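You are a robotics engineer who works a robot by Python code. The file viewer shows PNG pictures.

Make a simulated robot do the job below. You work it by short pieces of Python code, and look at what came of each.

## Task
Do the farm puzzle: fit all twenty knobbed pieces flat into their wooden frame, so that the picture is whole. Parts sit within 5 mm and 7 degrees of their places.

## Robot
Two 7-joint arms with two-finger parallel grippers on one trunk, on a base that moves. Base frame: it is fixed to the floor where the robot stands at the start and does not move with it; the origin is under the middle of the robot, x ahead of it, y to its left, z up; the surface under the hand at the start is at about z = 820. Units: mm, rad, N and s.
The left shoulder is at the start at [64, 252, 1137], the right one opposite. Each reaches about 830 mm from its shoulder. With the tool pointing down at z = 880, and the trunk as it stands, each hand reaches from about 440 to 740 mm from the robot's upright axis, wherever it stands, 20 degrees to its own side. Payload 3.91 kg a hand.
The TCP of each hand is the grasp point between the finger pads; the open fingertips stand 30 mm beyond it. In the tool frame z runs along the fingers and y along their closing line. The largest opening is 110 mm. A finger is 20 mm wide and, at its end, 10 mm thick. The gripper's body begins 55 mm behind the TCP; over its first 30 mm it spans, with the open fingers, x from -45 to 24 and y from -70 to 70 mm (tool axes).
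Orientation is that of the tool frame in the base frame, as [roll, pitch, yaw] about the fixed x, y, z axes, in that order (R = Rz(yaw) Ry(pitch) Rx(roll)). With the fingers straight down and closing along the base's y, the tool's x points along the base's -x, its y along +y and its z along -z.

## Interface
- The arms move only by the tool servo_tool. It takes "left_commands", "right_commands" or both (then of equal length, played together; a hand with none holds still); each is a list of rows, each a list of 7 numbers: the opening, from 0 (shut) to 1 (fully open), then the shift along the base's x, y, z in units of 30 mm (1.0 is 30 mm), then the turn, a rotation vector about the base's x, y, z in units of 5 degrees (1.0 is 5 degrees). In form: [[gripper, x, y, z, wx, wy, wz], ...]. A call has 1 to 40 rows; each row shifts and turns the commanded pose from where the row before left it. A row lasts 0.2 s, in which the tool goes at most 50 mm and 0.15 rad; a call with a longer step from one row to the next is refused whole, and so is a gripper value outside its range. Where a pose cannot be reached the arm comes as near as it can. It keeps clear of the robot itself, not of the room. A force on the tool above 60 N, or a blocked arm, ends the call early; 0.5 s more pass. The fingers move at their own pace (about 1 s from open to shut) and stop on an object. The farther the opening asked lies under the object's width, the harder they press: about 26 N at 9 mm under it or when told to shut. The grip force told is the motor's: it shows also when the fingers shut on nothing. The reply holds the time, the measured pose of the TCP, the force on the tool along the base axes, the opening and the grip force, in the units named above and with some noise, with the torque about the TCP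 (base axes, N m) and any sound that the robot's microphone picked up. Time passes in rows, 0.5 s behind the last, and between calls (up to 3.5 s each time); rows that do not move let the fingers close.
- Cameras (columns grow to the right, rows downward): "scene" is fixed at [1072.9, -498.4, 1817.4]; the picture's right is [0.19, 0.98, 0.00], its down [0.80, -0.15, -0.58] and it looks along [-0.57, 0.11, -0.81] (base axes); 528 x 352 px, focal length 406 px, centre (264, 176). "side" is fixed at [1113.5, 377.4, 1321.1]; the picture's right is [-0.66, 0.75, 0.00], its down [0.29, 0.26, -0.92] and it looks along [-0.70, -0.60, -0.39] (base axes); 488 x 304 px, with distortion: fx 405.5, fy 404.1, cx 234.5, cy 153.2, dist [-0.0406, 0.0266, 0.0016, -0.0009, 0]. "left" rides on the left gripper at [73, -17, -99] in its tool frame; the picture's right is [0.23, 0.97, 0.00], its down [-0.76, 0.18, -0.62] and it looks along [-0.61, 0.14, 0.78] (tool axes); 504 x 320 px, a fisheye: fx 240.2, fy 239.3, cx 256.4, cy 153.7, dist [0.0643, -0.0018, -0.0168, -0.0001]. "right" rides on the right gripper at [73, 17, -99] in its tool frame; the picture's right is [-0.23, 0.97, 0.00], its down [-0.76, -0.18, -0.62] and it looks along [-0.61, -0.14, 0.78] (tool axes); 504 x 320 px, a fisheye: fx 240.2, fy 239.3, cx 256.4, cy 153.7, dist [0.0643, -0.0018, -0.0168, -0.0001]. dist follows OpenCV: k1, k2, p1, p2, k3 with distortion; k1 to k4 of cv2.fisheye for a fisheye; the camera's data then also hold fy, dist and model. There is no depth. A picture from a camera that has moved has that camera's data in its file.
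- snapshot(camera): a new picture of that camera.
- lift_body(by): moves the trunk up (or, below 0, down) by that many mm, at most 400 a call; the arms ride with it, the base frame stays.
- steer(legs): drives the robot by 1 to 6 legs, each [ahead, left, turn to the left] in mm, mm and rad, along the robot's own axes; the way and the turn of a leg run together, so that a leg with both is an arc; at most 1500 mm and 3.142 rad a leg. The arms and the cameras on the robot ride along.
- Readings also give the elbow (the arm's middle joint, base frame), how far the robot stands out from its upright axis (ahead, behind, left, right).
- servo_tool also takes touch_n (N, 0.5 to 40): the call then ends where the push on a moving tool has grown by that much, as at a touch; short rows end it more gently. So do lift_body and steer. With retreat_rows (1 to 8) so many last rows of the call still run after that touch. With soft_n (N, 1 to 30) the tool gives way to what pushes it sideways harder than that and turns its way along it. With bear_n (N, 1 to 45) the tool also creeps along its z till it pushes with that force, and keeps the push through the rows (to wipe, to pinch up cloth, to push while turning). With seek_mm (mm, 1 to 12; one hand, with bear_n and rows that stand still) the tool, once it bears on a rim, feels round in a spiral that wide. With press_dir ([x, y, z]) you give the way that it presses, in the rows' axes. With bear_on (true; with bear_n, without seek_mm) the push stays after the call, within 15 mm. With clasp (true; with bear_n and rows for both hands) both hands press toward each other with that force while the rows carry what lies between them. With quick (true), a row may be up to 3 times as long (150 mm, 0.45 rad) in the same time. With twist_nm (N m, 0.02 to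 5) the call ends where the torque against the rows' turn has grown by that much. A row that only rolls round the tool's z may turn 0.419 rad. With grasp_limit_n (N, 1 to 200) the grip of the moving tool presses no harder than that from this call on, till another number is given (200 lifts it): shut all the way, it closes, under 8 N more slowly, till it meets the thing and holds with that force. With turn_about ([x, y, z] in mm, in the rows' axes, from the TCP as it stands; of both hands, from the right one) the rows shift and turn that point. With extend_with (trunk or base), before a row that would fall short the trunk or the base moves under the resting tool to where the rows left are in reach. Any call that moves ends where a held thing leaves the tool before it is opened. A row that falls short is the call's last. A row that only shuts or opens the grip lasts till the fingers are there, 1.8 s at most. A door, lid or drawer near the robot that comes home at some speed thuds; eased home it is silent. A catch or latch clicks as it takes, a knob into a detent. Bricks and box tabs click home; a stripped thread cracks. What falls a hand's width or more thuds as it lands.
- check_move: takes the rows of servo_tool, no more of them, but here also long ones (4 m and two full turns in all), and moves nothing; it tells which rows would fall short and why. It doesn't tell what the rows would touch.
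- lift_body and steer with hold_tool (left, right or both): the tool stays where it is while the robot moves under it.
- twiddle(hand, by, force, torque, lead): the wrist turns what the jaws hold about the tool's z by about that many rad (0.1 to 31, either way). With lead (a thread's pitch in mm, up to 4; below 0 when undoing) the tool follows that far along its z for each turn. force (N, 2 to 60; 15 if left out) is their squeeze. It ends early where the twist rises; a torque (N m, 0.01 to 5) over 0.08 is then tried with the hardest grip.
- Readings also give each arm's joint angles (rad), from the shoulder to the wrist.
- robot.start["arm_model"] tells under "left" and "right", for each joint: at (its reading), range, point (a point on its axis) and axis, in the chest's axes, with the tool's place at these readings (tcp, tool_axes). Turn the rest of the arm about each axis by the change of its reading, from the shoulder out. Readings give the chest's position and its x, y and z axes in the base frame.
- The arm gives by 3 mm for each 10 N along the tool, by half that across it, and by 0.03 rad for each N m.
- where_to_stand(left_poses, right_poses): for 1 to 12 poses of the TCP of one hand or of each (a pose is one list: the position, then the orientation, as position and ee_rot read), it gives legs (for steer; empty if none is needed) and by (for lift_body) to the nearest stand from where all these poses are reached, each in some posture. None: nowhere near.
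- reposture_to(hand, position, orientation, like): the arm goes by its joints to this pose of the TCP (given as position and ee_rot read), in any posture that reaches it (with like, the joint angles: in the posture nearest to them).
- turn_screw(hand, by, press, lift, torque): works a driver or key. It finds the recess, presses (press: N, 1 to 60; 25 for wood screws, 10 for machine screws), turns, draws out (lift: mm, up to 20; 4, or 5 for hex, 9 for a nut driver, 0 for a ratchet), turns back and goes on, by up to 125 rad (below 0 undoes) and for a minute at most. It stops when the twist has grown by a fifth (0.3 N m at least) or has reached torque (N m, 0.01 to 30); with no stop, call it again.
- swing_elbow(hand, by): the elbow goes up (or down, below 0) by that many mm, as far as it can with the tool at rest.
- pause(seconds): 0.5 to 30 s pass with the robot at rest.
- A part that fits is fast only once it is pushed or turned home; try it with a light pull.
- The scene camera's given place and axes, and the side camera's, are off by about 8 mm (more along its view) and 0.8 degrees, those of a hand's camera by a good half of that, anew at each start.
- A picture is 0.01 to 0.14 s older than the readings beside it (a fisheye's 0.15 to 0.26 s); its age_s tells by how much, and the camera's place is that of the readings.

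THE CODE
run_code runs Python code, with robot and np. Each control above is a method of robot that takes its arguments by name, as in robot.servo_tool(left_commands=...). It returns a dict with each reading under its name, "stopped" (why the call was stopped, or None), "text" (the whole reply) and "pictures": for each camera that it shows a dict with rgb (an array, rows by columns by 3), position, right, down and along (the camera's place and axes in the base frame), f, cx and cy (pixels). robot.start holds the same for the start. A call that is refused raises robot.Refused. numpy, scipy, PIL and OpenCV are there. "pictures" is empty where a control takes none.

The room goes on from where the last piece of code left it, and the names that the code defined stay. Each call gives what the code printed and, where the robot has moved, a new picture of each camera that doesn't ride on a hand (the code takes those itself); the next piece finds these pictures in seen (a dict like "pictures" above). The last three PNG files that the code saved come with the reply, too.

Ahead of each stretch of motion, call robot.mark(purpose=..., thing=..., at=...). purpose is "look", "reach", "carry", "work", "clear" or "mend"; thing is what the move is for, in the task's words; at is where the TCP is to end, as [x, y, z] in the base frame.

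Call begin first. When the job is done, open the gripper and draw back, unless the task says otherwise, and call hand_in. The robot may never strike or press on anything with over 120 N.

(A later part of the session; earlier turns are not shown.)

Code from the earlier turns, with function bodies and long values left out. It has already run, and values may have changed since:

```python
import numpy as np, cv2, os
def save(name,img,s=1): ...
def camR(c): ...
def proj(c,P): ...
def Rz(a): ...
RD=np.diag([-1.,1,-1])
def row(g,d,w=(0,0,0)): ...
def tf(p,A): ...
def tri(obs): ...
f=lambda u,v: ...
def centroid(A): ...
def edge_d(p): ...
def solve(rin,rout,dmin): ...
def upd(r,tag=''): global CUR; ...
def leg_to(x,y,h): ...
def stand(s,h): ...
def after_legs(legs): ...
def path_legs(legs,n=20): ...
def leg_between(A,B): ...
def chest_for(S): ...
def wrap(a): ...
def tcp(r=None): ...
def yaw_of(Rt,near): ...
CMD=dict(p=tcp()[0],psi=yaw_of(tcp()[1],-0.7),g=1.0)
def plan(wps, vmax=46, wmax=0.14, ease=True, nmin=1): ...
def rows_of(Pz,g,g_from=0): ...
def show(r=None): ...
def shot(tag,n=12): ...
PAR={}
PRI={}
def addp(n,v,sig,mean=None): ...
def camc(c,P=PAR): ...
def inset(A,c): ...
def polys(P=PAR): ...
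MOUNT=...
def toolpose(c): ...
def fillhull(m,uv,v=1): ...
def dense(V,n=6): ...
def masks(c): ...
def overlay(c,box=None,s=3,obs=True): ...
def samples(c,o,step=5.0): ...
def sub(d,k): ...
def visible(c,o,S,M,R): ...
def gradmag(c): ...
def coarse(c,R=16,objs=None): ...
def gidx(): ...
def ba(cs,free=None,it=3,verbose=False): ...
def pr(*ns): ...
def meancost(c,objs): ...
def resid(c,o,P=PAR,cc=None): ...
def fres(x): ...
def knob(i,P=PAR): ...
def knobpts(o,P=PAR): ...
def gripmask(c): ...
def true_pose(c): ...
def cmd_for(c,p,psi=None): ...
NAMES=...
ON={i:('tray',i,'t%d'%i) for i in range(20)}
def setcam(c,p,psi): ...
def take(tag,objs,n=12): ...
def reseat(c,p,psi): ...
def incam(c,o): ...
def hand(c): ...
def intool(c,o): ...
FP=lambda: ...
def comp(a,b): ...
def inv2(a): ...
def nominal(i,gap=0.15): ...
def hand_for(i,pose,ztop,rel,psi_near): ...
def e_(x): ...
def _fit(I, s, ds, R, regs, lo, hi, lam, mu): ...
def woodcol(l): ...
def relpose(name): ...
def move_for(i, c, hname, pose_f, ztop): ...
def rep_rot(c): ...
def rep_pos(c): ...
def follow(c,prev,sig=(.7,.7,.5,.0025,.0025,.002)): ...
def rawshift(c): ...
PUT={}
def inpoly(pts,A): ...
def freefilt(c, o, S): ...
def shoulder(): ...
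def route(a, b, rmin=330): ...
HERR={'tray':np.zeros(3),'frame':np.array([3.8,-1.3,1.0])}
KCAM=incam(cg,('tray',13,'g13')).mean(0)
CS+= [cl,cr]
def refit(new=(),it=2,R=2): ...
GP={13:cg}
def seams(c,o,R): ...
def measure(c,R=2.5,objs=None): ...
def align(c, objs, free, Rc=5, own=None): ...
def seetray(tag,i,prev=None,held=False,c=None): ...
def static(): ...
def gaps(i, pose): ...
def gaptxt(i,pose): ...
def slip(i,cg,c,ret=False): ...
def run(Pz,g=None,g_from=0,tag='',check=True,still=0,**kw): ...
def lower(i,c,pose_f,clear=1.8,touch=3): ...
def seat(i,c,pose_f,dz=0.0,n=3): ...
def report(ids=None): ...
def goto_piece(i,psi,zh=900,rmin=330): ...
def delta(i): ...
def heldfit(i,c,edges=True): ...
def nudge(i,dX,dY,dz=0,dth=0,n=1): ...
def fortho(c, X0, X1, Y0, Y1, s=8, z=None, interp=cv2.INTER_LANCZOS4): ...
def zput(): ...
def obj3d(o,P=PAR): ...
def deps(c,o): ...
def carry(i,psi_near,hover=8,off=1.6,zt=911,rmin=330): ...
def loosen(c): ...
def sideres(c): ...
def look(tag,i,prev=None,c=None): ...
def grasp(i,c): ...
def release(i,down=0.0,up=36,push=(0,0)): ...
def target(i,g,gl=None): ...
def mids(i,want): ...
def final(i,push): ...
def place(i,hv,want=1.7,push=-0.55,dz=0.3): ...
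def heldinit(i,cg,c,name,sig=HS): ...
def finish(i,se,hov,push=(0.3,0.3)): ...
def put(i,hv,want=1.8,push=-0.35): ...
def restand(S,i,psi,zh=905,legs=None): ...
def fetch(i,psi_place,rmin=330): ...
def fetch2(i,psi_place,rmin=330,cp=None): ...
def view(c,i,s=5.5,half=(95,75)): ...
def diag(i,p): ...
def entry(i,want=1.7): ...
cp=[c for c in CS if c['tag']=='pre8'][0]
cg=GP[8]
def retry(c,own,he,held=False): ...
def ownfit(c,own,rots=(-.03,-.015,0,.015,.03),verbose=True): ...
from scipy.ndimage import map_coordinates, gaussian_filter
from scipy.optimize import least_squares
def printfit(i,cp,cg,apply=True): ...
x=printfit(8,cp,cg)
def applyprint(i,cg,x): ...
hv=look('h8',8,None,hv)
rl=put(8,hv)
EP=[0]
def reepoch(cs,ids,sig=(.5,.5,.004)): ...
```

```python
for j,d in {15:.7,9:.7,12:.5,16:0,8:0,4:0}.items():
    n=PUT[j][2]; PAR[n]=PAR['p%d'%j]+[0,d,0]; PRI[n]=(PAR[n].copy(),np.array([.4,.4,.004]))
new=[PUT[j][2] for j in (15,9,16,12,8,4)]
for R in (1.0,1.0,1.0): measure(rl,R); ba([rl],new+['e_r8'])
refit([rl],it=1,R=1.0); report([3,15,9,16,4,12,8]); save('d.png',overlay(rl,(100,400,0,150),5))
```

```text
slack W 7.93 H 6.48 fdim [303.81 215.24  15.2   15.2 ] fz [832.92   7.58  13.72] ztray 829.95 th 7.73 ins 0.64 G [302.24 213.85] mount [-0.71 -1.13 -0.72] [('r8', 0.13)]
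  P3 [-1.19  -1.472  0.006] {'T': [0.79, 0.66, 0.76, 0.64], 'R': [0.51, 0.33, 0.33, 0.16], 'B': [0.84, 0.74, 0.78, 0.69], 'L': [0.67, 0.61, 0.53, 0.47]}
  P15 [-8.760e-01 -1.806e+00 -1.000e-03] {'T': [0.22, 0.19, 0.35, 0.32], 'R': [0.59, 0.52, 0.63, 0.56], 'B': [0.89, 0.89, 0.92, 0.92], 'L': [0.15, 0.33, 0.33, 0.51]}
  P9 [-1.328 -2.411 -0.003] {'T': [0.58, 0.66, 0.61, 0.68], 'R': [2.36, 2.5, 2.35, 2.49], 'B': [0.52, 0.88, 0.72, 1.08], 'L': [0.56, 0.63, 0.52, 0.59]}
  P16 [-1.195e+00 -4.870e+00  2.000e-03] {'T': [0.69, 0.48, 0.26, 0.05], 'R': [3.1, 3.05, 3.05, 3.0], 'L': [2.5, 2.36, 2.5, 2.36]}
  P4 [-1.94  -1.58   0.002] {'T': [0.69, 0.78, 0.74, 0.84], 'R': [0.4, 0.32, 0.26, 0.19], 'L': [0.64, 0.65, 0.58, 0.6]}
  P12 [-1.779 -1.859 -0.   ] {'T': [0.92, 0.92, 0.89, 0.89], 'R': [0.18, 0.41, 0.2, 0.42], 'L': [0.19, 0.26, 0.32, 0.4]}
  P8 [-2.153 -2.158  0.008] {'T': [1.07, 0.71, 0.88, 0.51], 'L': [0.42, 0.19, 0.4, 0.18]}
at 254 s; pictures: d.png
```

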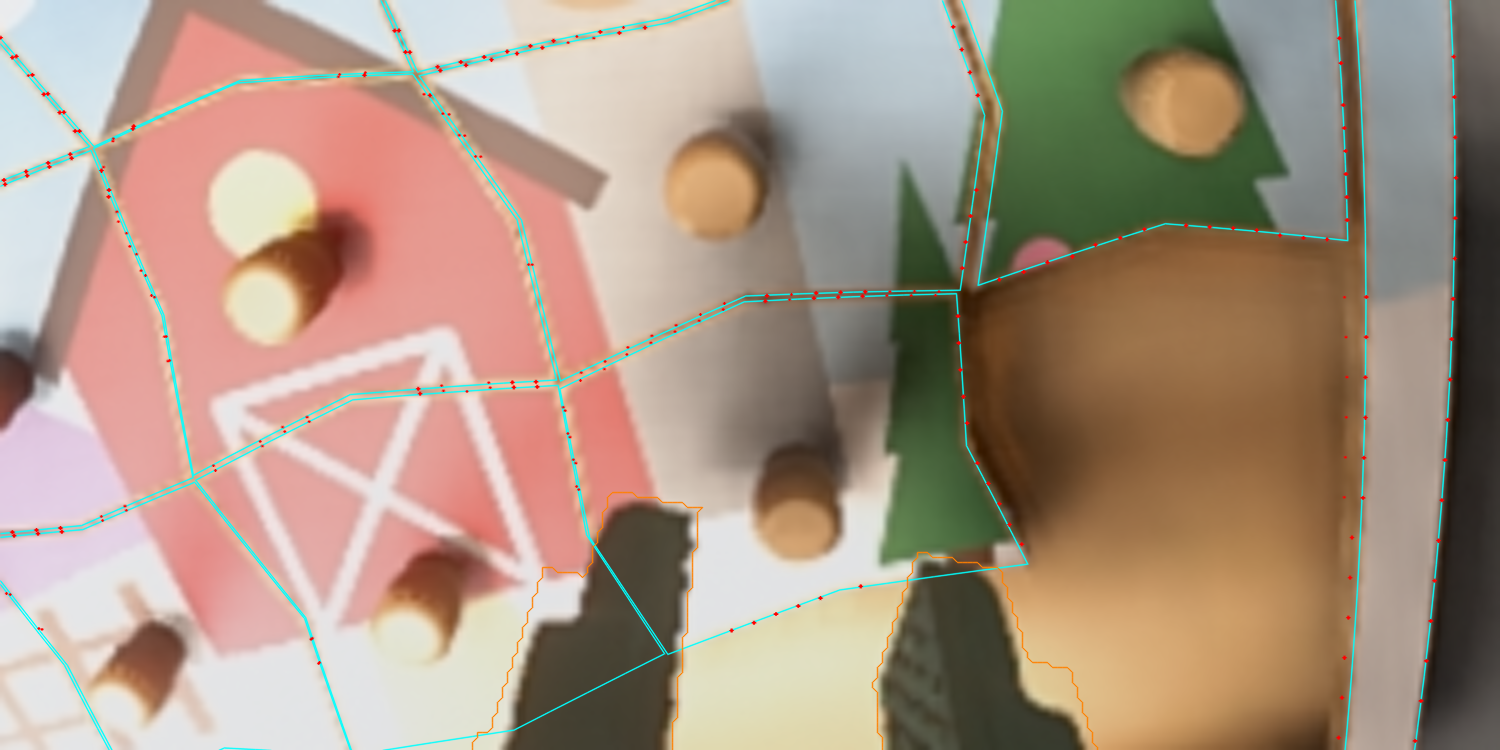

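```python
def seepre(i,c=None):
    tag='pre%d'%i; objs=list(ON.values()); c=c or take(tag,objs,14); n='e_'+tag; own=ON[i]; w=np.r_[rep_rot(c)[:2]+[.001,-.001],-.003]
    e0=np.r_[HERR['tray']+np.cross(w,c['position']-c['cmd'][:3]),w]; PAR[n]=e0.copy(); PRI[n]=(e0.copy(),np.array([6,6,1.5,.003,.003,.008]))
    sh=align(c,objs,None,9); e1=PAR[n].copy(); out=[]
    for d in ((0,0),(.9,0),(-.9,0),(0,.9),(0,-.9)):
        PAR[n]=e1.copy(); PAR[n][:2]+=d; c['ob']={}
        for R in (2,1.5,1.5): measure(c,R); ba([c],[n])
        r=np.concatenate([resid(c,o) for o in c['ob']]); out.append((np.maximum(0,.45-np.abs(r)).sum(),PAR[n].copy(),dict(c['ob'])))
    out.sort(key=lambda t:-t[0]); PAR[n]=out[0][1]; c['ob']=out[0][2]
    r=np.concatenate([resid(c,o) for o in c['ob']]); ri=resid(c,own)
    print(tag,'shift',np.array(sh),'scores',[round(o[0],1) for o in out],'n',len(r),'mad %.2f'%np.median(np.abs(r)),'own n',len(ri),'mad %.2f'%np.median(np.abs(ri)),'hand err',(hand(c)[0]-c['cmd'][:3]).round(2),(PAR[n][3:]-rep_rot(c)).round(4))
    save('c.png',overlay(c)); assert np.median(np.abs(ri))<0.22 and len(ri)>=20,'poor fit'
    if not any(c is x for x in CS): CS.append(c)
    loosen(c); refit([c],it=1,R=1.5); HERR['tray']=hand(c)[0]-c['cmd'][:3]; PRE[i]=c; return c
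PRE={}
def grasp(i,c):
    cc=camc(c); k=obj3d(('tray',i,'t%d'%i))[0].mean(0); d=k-(cc['position']+KCAM@camR(cc)); tgt=c['cmd']+np.r_[d,0]; print('correction',d.round(2))
    assert -45<d[2]<-28 and np.abs(d[:2]).max()<12
    via=tgt.copy(); via[2]+=17
    Pz=plan([via,tgt],vmax=20); rows=rows_of(Pz,26/110)+[row(26/110,(0,0,0)),row(0,(0,0,0))]
    robot.mark(purpose='reach',thing=NAMES[i]+' piece, by its knob',at=[float(x) for x in tgt[:3]])
    r=upd(robot.servo_tool(left_commands=rows),'grasp%d'%i); CMD.update(p=tgt[:3].copy(),psi=float(tgt[3]),g=0.0); show()
    assert not r['stopped'],r['text']
    assert 10.5<r['left_opening']<13
    return seegrip(i,c)
def seegrip(i,c,cg=None):
    addp('g%d'%i,PAR['t%d'%i],[2,2,.05]); own=('tray',i,'g%d'%i); cg=cg or take('g%d'%i,[o if o[1]!=i else own for o in ON.values()],14); GP[i]=cg
    follow(cg,c,(1.2,1.2,.8,.004,.004,.003)); n='e_'+cg['tag']; PAR[n][2]-=0.5
    cc=camc(cg); k=cc['position']+KCAM@camR(cc); ty=(Rz(cg['cmd'][3])@RD)[:2,1]; PAR[n][:2]-=ty*(ty@(k[:2]-tf(PAR['t%d'%i],knob(i))))
    for _ in range(2): x=printfit(i,c,cg); applyprint(i,cg,x)
    measure(cg,1.5,[own]); r=resid(cg,own); print('g%d'%i,'edges n',len(r),'mad %.2f mean %.2f'%(np.median(np.abs(r)),r.mean()),'hand err',(hand(cg)[0]-cg['cmd'][:3]).round(2),'knob off',((incam(cg,own).mean(0)-KCAM)@MOUNT['left'][1]).round(2))
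    save('c.png',np.vstack([overlay(c,(60,440,10,190),3),overlay(cg,(60,440,10,190),3)])); assert abs(x[3])<.3 and np.median(np.abs(r))<.5
    ON.pop(i,None); return cg
def fetch2(i,psi_place,rmin=330,cp=None):
    cp=cp or seepre(i); cg=grasp(i,cp); return tohover(i,psi_place,rmin)
def tohover(i,psi_place,rmin=330):
    carry(i,psi_place,off=1.8,rmin=rmin); hv=look('h%d'%i,i); HERR['frame']=hand(hv)[0]-hv['cmd'][:3]; view(hv,i); return hv
print(ON.keys(),HERR)
HERR['tray']=np.array([4.0,0.,2.7]); HERR['frame']=np.array([-0.3,-4.3,2.6])
hv=fetch(7,3.1)
```

```text
dict_keys([0, 1, 2, 7, 19]) {'tray': array([4.60937294, 0.50174879, 3.23887123]), 'frame': array([-0.9452174 , -3.58125037,  2.18148487])}
16 rows to [ 3.8228e+02 -6.1789e+02  8.9730e+02  3.9000e-01]
tcp [ 382.1 -616.7  900. ] psi 0.3916 tilt [0.0036 0.0043] | cmd [ 382.28 -617.89  897.3 ] 0.3923 F [0.3, -0.1, 0.1] open 31.4 0.1 q [ 1.7   0.62 -1.26  1.74 -1.82  1.72 -0.98]
pre7 shift [-2. -2.] scores [np.float64(18.8), np.float64(18.6), np.float64(18.6), np.float64(18.4), np.float64(18.4)] n 81 mad 0.16 own n 35 mad 0.19 hand err [ 1.92 -2.51  2.87] [0.0004 0.0042 0.0073]
slack W 7.94 H 6.47 fdim [303.82 215.24  15.2   15.2 ] fz [832.92   7.58  13.72] ztray 829.95 th 7.73 ins 0.64 G [302.24 213.85] mount [-0.71 -1.12 -0.72] [('pre7', 0.14)]
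correction [  1.39   2.03 -37.41]
tcp [ 380.8 -615.2  862.2] psi 0.3916 tilt [0.0029 0.0062] | cmd [ 383.67 -615.86  859.89] 0.3923 F [-0.7, 0.7, 1.0] open 11.5 25.9 q [ 1.65  0.63 -1.3   1.72 -1.88  1.66 -0.99]
print fit 5494 [0.831 0.257 0.003] dz 0.70 corr 0.94
print fit 5280 [ 0.021 -0.003  0.002] dz 0.01 corr 0.95
g7 edges n 34 mad 0.42 mean -0.14 hand err [ 1.04 -2.79  1.72] knob off [-0.82 -0.07 -1.21]
   entry gaps {'T': [1.73, 1.74, 1.83, 1.84], 'R': [3.26, 3.22, 3.22, 3.18], 'L': [1.98, 2.15, 2.65, 2.82]} diagonal {9: 2.67}
27 rows to [ 486.78 -120.76  877.88    3.11]
tcp [ 485.9 -117.6  881.1] psi 3.1026 tilt [-0.003  -0.0005] | cmd [ 486.78 -120.76  877.88] 3.1071 F [0.4, -0.3, 0.2] open 11.5 26.1 q [ 1.41  1.96 -1.39  1.9  -1.48  1.13  0.62]
h7 shift [-0.5  3.5] n 267 mad 0.15 hand err [-0.34 -0.63  3.21] [ 0.0011 -0.0008 -0.0037] sd [0.11 0.12 0.08]
   held: texture [0.02 0.04] rot -0.0018 corr 0.90 (edges would give [-0.192 -0.181  0.004] n 34 mad 0.27)
   rel [-4.959e+00 -1.416e+00 -4.000e-03] above floor 15.76 tilt [ 0.0058 -0.0007] gaps {'T': [3.02, 3.2, 4.45, 4.63], 'R': [6.42, 6.55, 6.55, 6.67], 'L': [-1.81, -1.5, -0.43, -0.12]}
at 266 s; pictures: scene, side, c.png, a.png, b.png
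```

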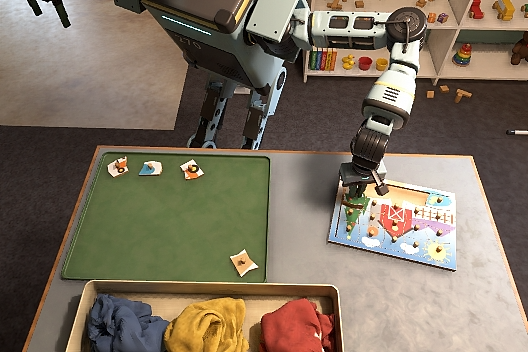

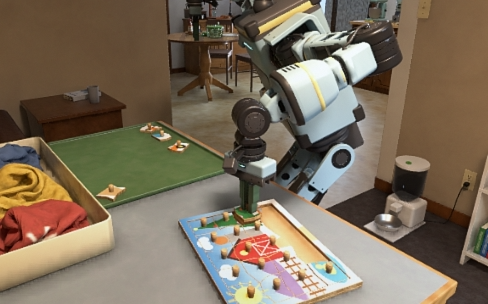

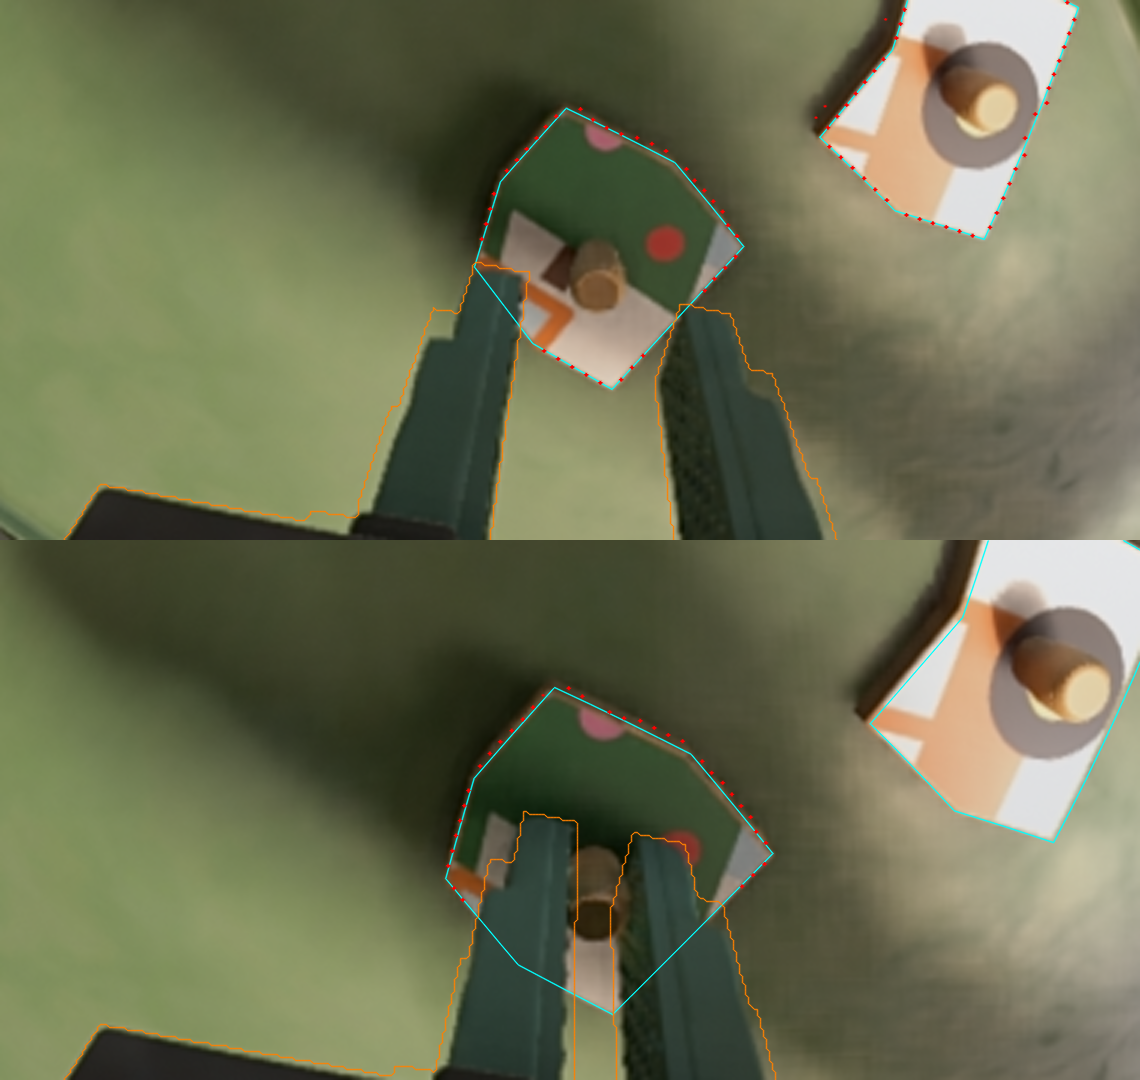

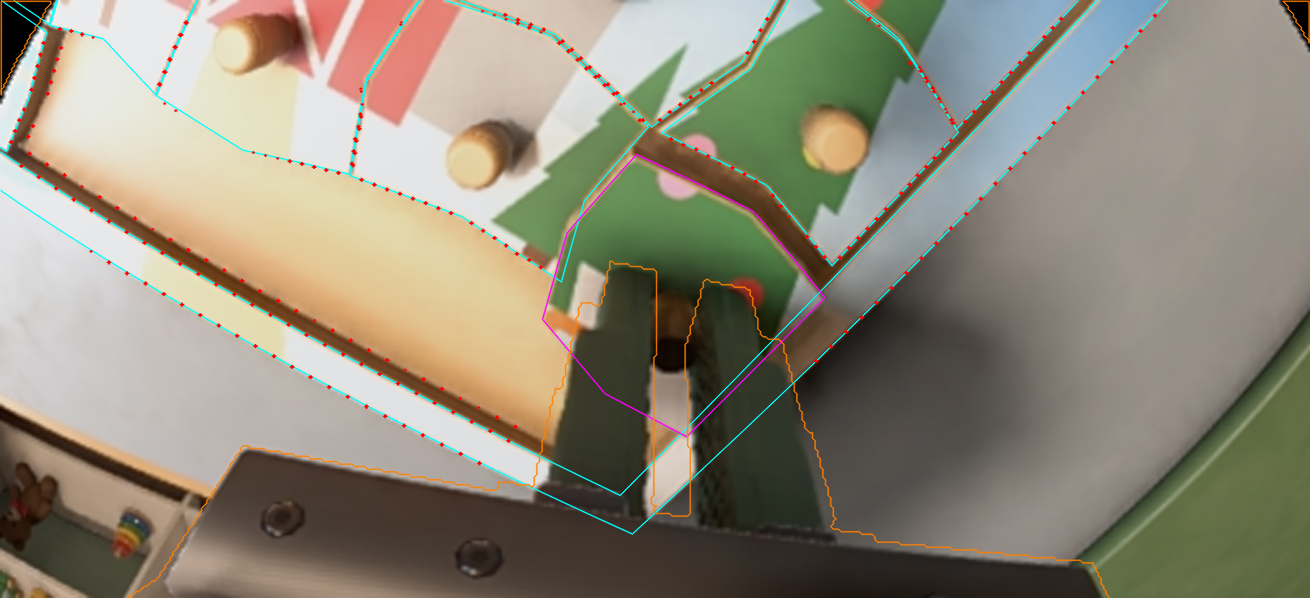

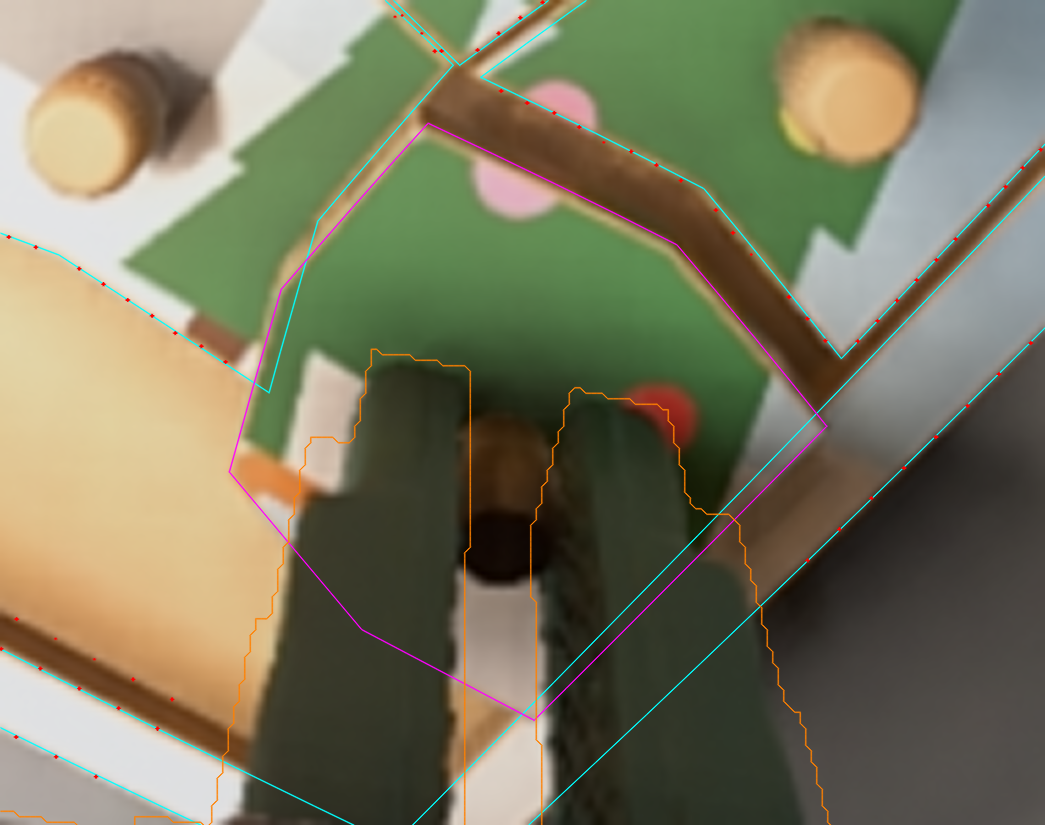

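```python
rl=put(7,hv)
```

```text
entry gaps {'T': [1.73, 1.74, 1.83, 1.84], 'R': [3.26, 3.22, 3.22, 3.18], 'L': [1.98, 2.15, 2.65, 2.82]} diagonal {9: 2.67}
tcp [ 487.5 -123.5  867. ] psi 3.1116 tilt [-0.001   0.0006] | cmd [ 487.13 -124.58  864.32] 3.1130 F [-0.4, 0.6, 0.5] open 11.5 26.6 q [ 1.4   1.93 -1.4   1.9  -1.49  1.09  0.65]
l7 shift [ 0. -2.] n 249 mad 0.14 hand err [-0.27 -2.49  3.21] [-0.      0.0007 -0.0046] sd [0.11 0.11 0.07]
   held: texture [0.04 0.04] rot -0.0016 corr 0.91 
   rel [-2.123e+00 -6.377e+00  4.000e-03] above floor 2.20 tilt [ 0.0049 -0.0008] gaps {'T': [1.17, 1.11, 0.61, 0.55], 'R': [1.64, 1.54, 1.54, 1.44], 'L': [3.87, 3.98, 4.22, 4.34]}
   seat step [1.15841035 2.47363984] [-2.2972 -0.0026]
tcp [ 489.1 -122.9  864.9] psi 3.1116 tilt [-0.004   0.0005] | cmd [ 489.24 -122.85  862.03] 3.1104 F [-1.7, 1.2, 2.3] open 11.5 25.3 q [ 1.4   1.93 -1.4   1.88 -1.49  1.1   0.65]
   force in frame axes [-2.4  0.2] 2.3 torque [0.06, 0.06, -0.02]
s7 shift [-1.  -0.5] n 242 mad 0.14 hand err [-0.6  -2.81  4.15] [-0.0006  0.0004 -0.0007] sd [0.1  0.11 0.07]
   held: texture [0.   0.04] rot -0.0012 corr 0.91 
   rel [-1.247e+00 -4.344e+00  4.000e-03] above floor 0.84 tilt [0.006  0.0018] gaps {'T': [-0.02, -0.09, 0.19, 0.12], 'R': [3.69, 3.57, 3.57, 3.45], 'L': [2.19, 2.28, 2.12, 2.22]}
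r7 shift [0.5 0.5] n 274 mad 0.18 hand err [-0.38 -2.5   3.41] [ 0.0027  0.0019 -0.0044] sd [0.14 0.15 0.1 ]
slack W 7.95 H 6.48 fdim [303.81 215.24  15.2   15.22] fz [832.9    7.54  13.61] ztray 829.95 th 7.74 ins 0.65 G [302.37 213.97] mount [-0.72 -1.12 -0.73] [('r7', 0.13)]
  P12 [-1.959 -1.769  0.002] {'T': [1.19, 1.1, 1.11, 1.02], 'R': [0.18, 0.36, 0.21, 0.39], 'L': [0.59, 0.51, 0.58, 0.49]}
  P8 [-2.088 -2.048  0.009] {'T': [1.25, 0.8, 0.98, 0.53], 'R': [3.07, 2.9, 2.75, 2.58], 'L': [0.39, 0.2, 0.36, 0.17]}
  P7 [-1.945e+00 -4.932e+00  3.000e-03] {'T': [0.71, 0.68, 0.69, 0.66], 'R': [3.07, 3.0, 3.0, 2.93], 'L': [2.59, 2.76, 2.9, 3.07]}
at 271 s; pictures: scene, side, a.png, b.png, d.png
```

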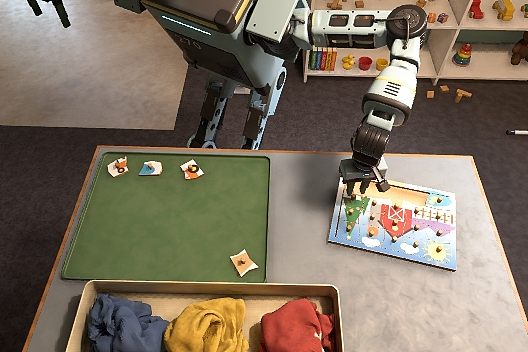

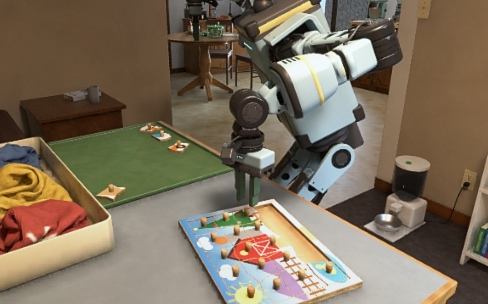

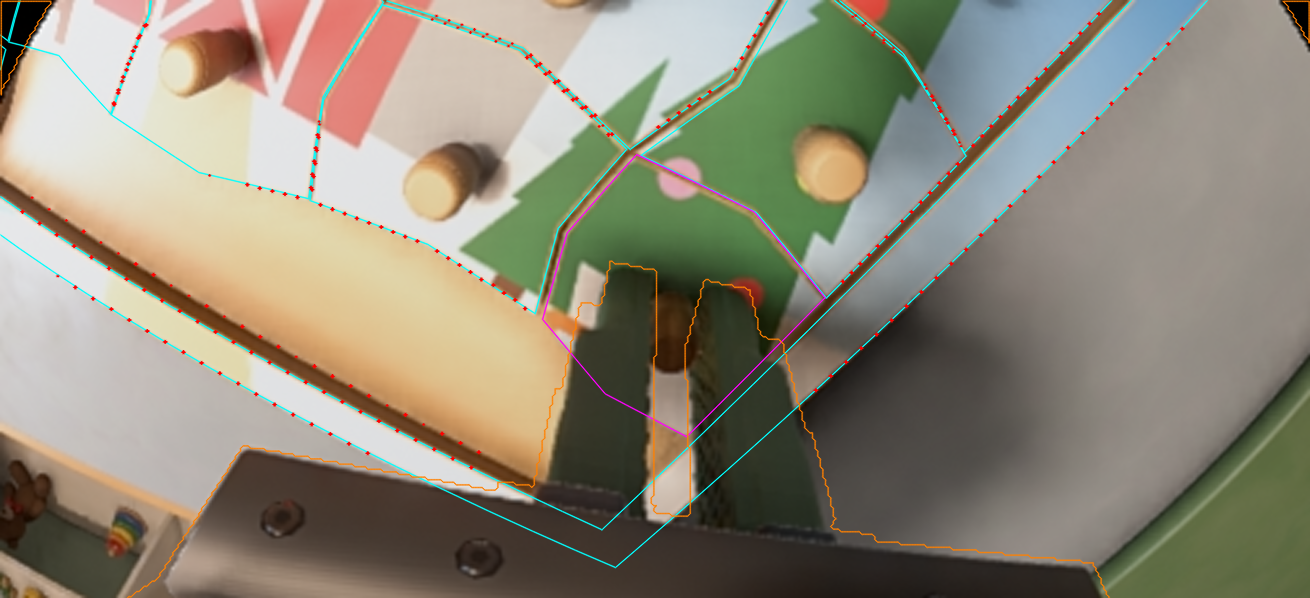

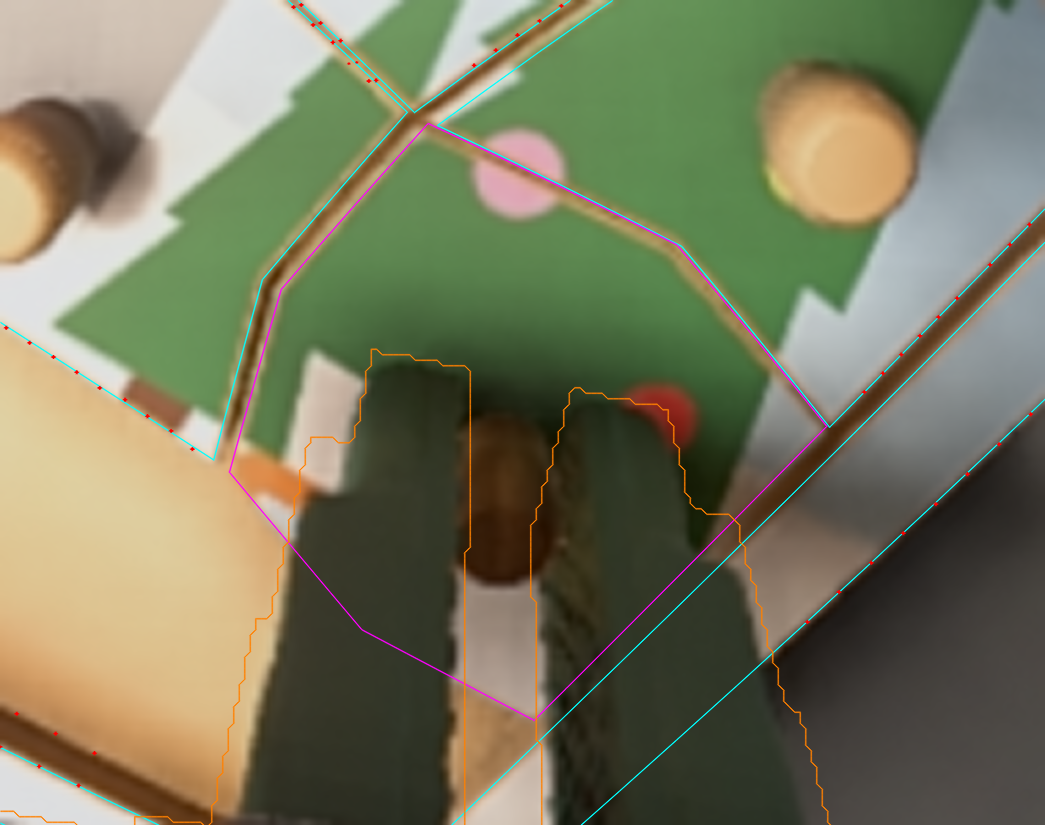

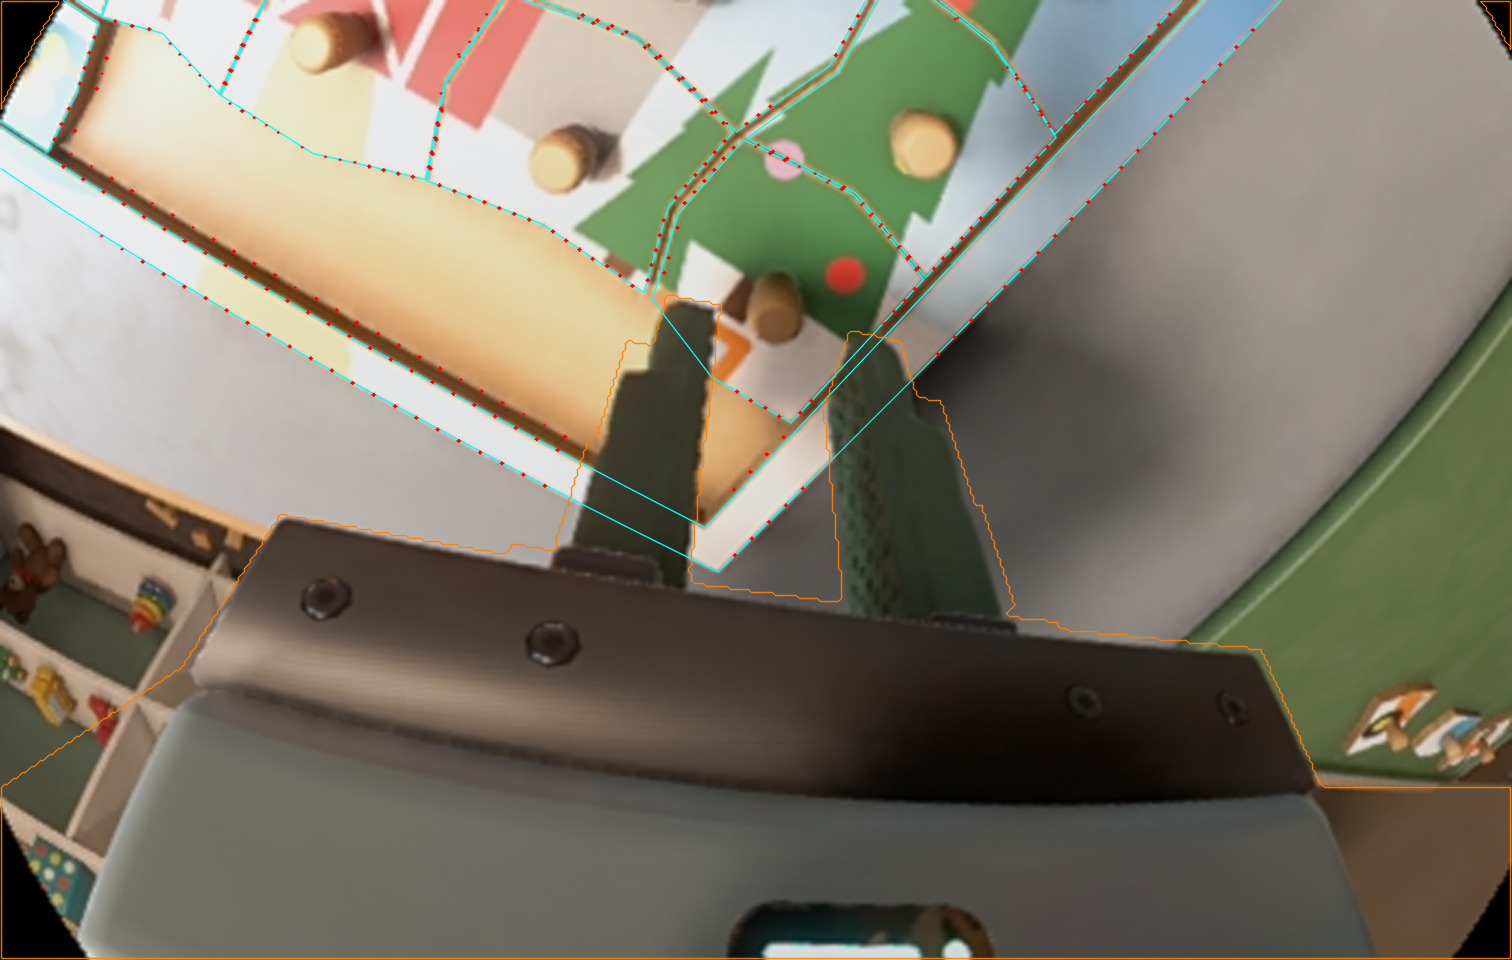

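```python
HERR['tray']=np.array([2.0,-2.5,2.7]); HERR['frame']=np.array([-1.0,-2.0,2.8])
hv=fetch(1,3.1)
```

```text
23 rows to [ 2.6563e+02 -6.9233e+02  8.9730e+02  2.5000e-01]
tcp [ 263.7 -689.9  897.3] psi 0.2526 tilt [-0.0026  0.0061] | cmd [ 265.63 -692.33  897.3 ] 0.2496 F [0.2, -0.7, 0.0] open 31.5 0.1 q [ 1.76  0.33 -1.39  1.72 -1.81  1.7  -0.82]
pre1 shift [-2.5  2. ] scores [np.float64(31.4), np.float64(31.4), np.float64(31.4), np.float64(31.4), np.float64(31.4)] n 97 mad 0.10 own n 39 mad 0.11 hand err [ 0.39 -0.55  0.49] [ 0.0017 -0.0003 -0.004 ]
slack W 7.95 H 6.50 fdim [303.81 215.24  15.2   15.22] fz [832.9    7.53  13.61] ztray 829.96 th 7.75 ins 0.65 G [302.36 213.94] mount [-0.72 -1.12 -0.73] [('pre1', 0.09)]
correction [  0.79  -2.48 -34.99]
tcp [ 267.6 -691.5  864.1] psi 0.2526 tilt [-0.0026  0.0061] | cmd [ 266.41 -694.81  862.31] 0.2496 F [-0.6, 0.0, 0.5] open 11.7 26.7 q [ 1.71  0.33 -1.42  1.68 -1.86  1.65 -0.85]
print fit 4386 [-1.226 -0.201 -0.006] dz -1.31 corr 0.95
print fit 4730 [ 0.003  0.014 -0.005] dz -0.05 corr 0.94
g1 edges n 38 mad 0.12 mean 0.01 hand err [ 1.63 -0.41  1.37] knob off [1.23 0.09 0.87]
   entry gaps {'T': [2.66, 2.67, 2.02, 2.03], 'B': [1.87, 1.9, 1.9, 1.93], 'L': [1.84, 1.77, 1.78, 1.71]} diagonal {14: 3.17, 12: 2.1}
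28 rows to [513.91  62.96 879.75   3.1 ]
tcp [513.6  64.9 883.1] psi 3.1026 tilt [0.     0.0006] | cmd [513.91  62.96 879.75] 3.1032 F [0.0, 0.1, 0.0] open 11.7 26.3 q [ 1.54  2.   -1.6   1.37 -1.25  1.15 -0.02]
h1 shift [1. 1.] n 371 mad 0.20 hand err [ 0.68 -0.64  3.52] [-0.0001  0.0013 -0.0014] sd [0.12 0.09 0.06]
   held: texture [-0.13  0.47] rot 0.0003 corr 0.94 (edges would give [ 0.054 -0.136 -0.001] n 36 mad 0.18)
   rel [-4.374e+00 -1.880e-01 -3.000e-03] above floor 15.85 tilt [ 0.008  -0.0001] gaps {'T': [2.01, 2.07, 2.49, 2.54], 'B': [2.05, 2.14, 2.14, 2.23], 'L': [-0.5, -0.53, -0.6, -0.62]}
at 284 s; pictures: scene, side, c.png, a.png, b.png
```

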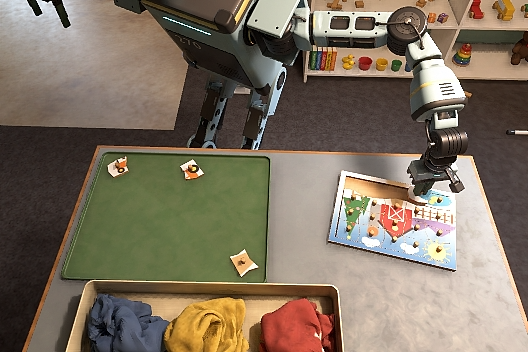

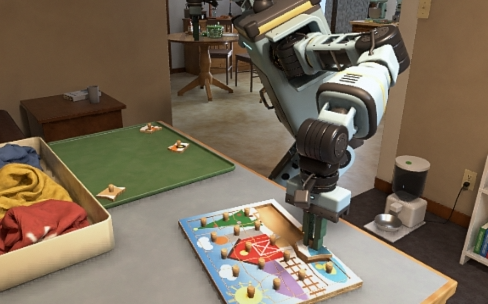

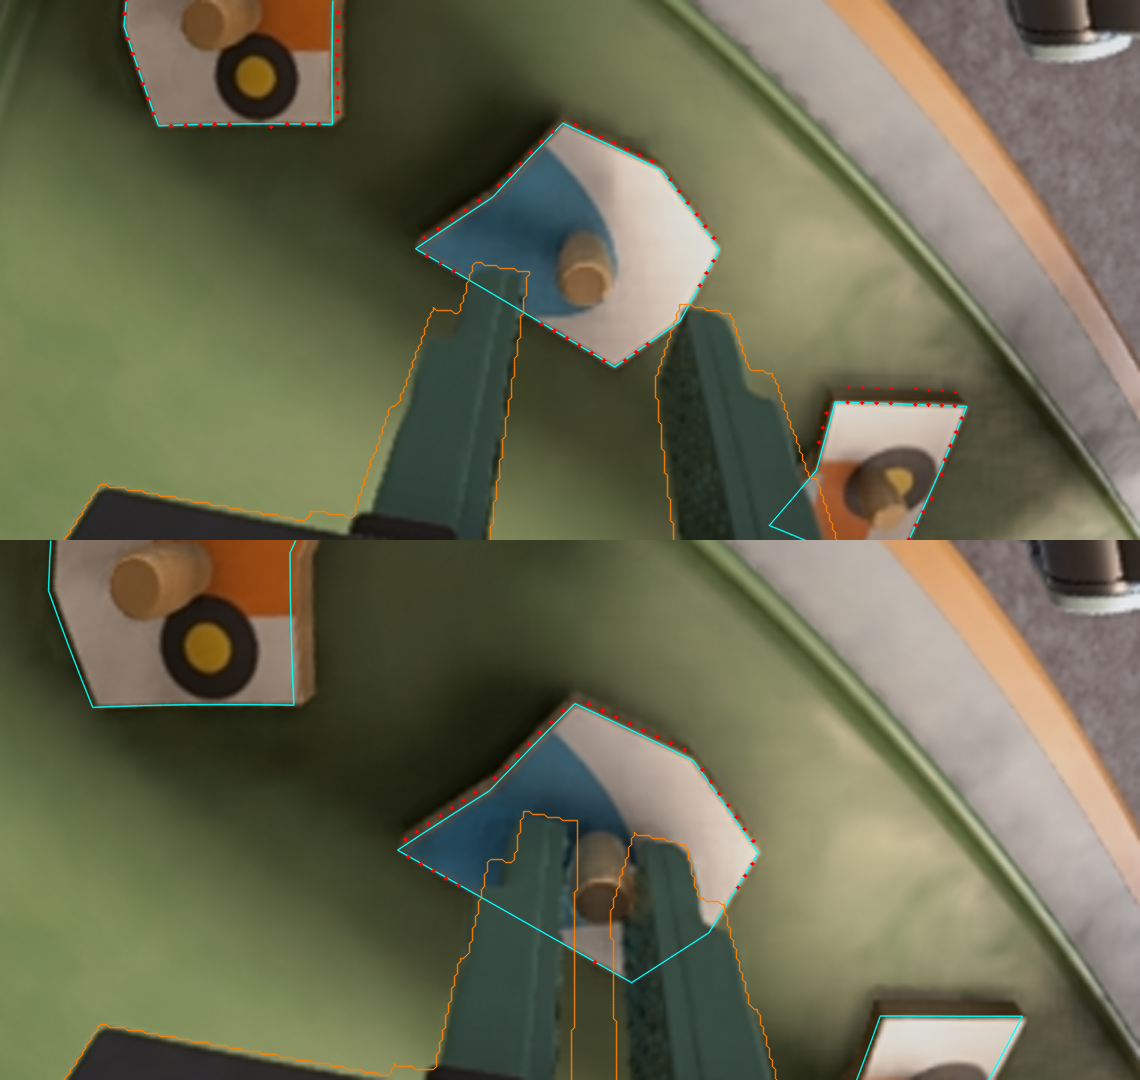

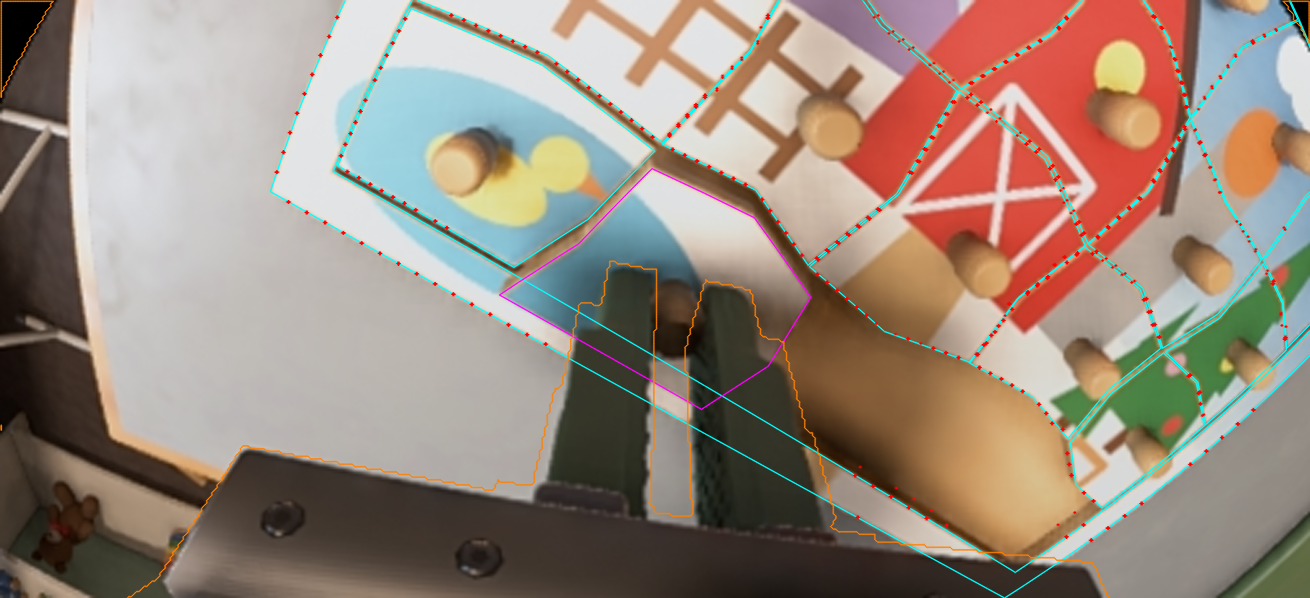

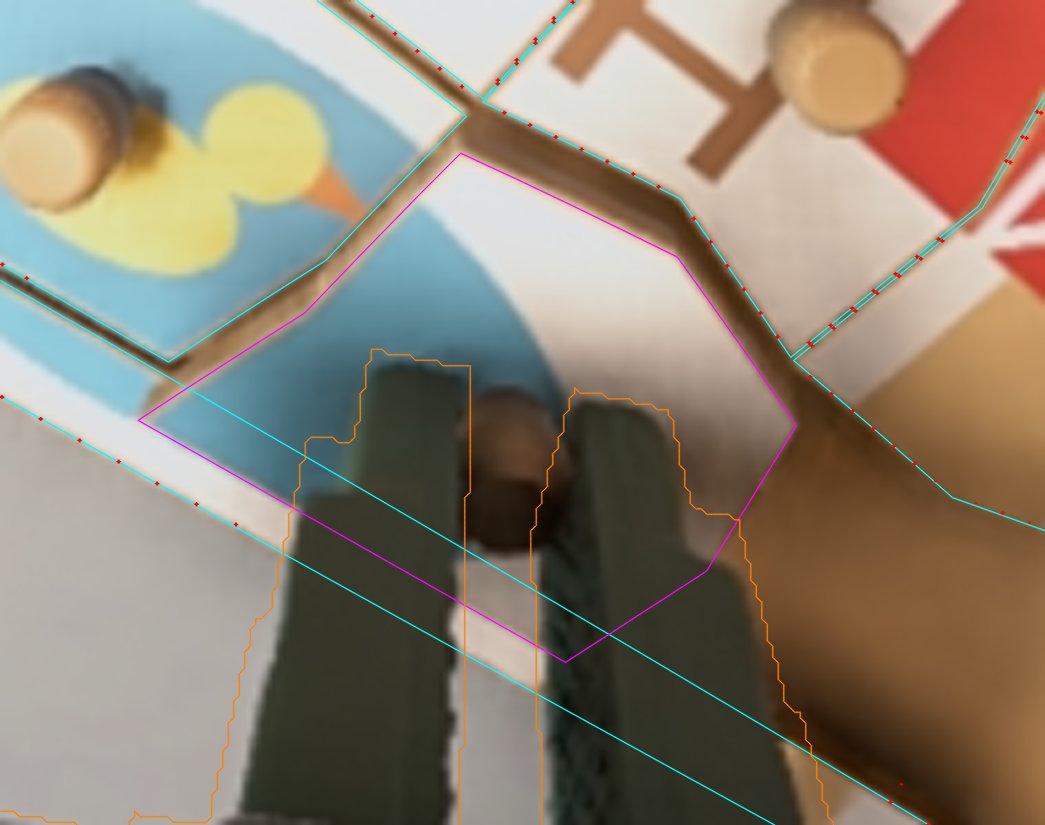

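```python
rl=put(1,hv)
```

```text
entry gaps {'T': [2.66, 2.67, 2.02, 2.03], 'B': [1.87, 1.9, 1.9, 1.93], 'L': [1.84, 1.77, 1.78, 1.71]} diagonal {14: 3.17, 12: 2.1}
tcp [512.1  62.9 869.9] psi 3.1026 tilt [0.     0.0006] | cmd [512.68  60.93 866.11] 3.1051 F [0.1, 0.6, -0.5] open 11.7 25.5 q [ 1.57  1.99 -1.65  1.37 -1.26  1.12 -0.02]
l1 shift [-1.   0.5] n 345 mad 0.25 hand err [-0.14 -0.    3.53] [ 0.      0.003  -0.0038] sd [0.11 0.09 0.06]
   held: texture [-0.18  0.45] rot -0.0006 corr 0.93 
   rel [-5.741e+00 -2.353e+00 -3.000e-03] above floor 2.19 tilt [0.0096 0.0018] gaps {'T': [3.71, 3.77, 3.15, 3.21], 'B': [0.68, 0.77, 0.77, 0.87], 'L': [2.01, 1.99, 1.74, 1.72]}
   seat step [1.85414609 1.77312061] [-2.293   0.0029]
tcp [514.4  63.  867.4] psi 3.1026 tilt [ 0.0019 -0.0017] | cmd [515.12  61.73 863.81] 3.1080 F [0.6, -0.2, 1.6] open 11.7 25.9 q [ 1.57  1.98 -1.66  1.36 -1.25  1.12 -0.02]
   force in frame axes [-0.3  0.4] 1.78 torque [-0.01, 0.0, 0.05]
s1 shift [ 0. -1.] n 347 mad 0.24 hand err [-0.21 -1.01  3.38] [ 0.0011  0.0033 -0.0026] sd [0.11 0.08 0.06]
   held: texture [-0.1   0.44] rot 0.0040 corr 0.94 
   rel [-3.349e+00 -1.527e+00 -2.000e-03] above floor -0.23 tilt [ 0.0077 -0.0002] gaps {'T': [1.24, 1.27, 1.12, 1.15], 'B': [3.1, 3.16, 3.16, 3.22], 'L': [0.4, 0.35, 0.59, 0.54]}
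r1 shift [0.  0.5] n 405 mad 0.16 hand err [-0.53 -0.79  3.1 ] [ 0.0003  0.0001 -0.002 ] sd [0.12 0.09 0.07]
slack W 7.98 H 6.50 fdim [303.86 215.22  15.2   15.21] fz [832.9    7.53  13.72] ztray 829.96 th 7.75 ins 0.66 G [302.45 213.98] mount [-0.72 -1.11 -0.72] [('r1', 0.13)]
  P8 [-2.033 -2.261  0.008] {'T': [1.17, 0.79, 0.94, 0.55], 'R': [2.94, 2.81, 2.63, 2.5], 'L': [0.37, 0.22, 0.35, 0.2]}
  P7 [-2.029e+00 -5.046e+00  3.000e-03] {'T': [0.78, 0.75, 0.74, 0.7], 'R': [3.0, 2.92, 2.92, 2.84], 'L': [2.51, 2.63, 2.81, 2.94]}
  P1 [-3.427e+00 -1.440e+00  3.000e-03] {'T': [1.56, 1.44, 1.38, 1.26], 'B': [3.15, 3.06, 3.06, 2.98], 'L': [0.64, 0.47, 0.62, 0.46]}
at 289 s; pictures: scene, side, a.png, b.png, d.png
```

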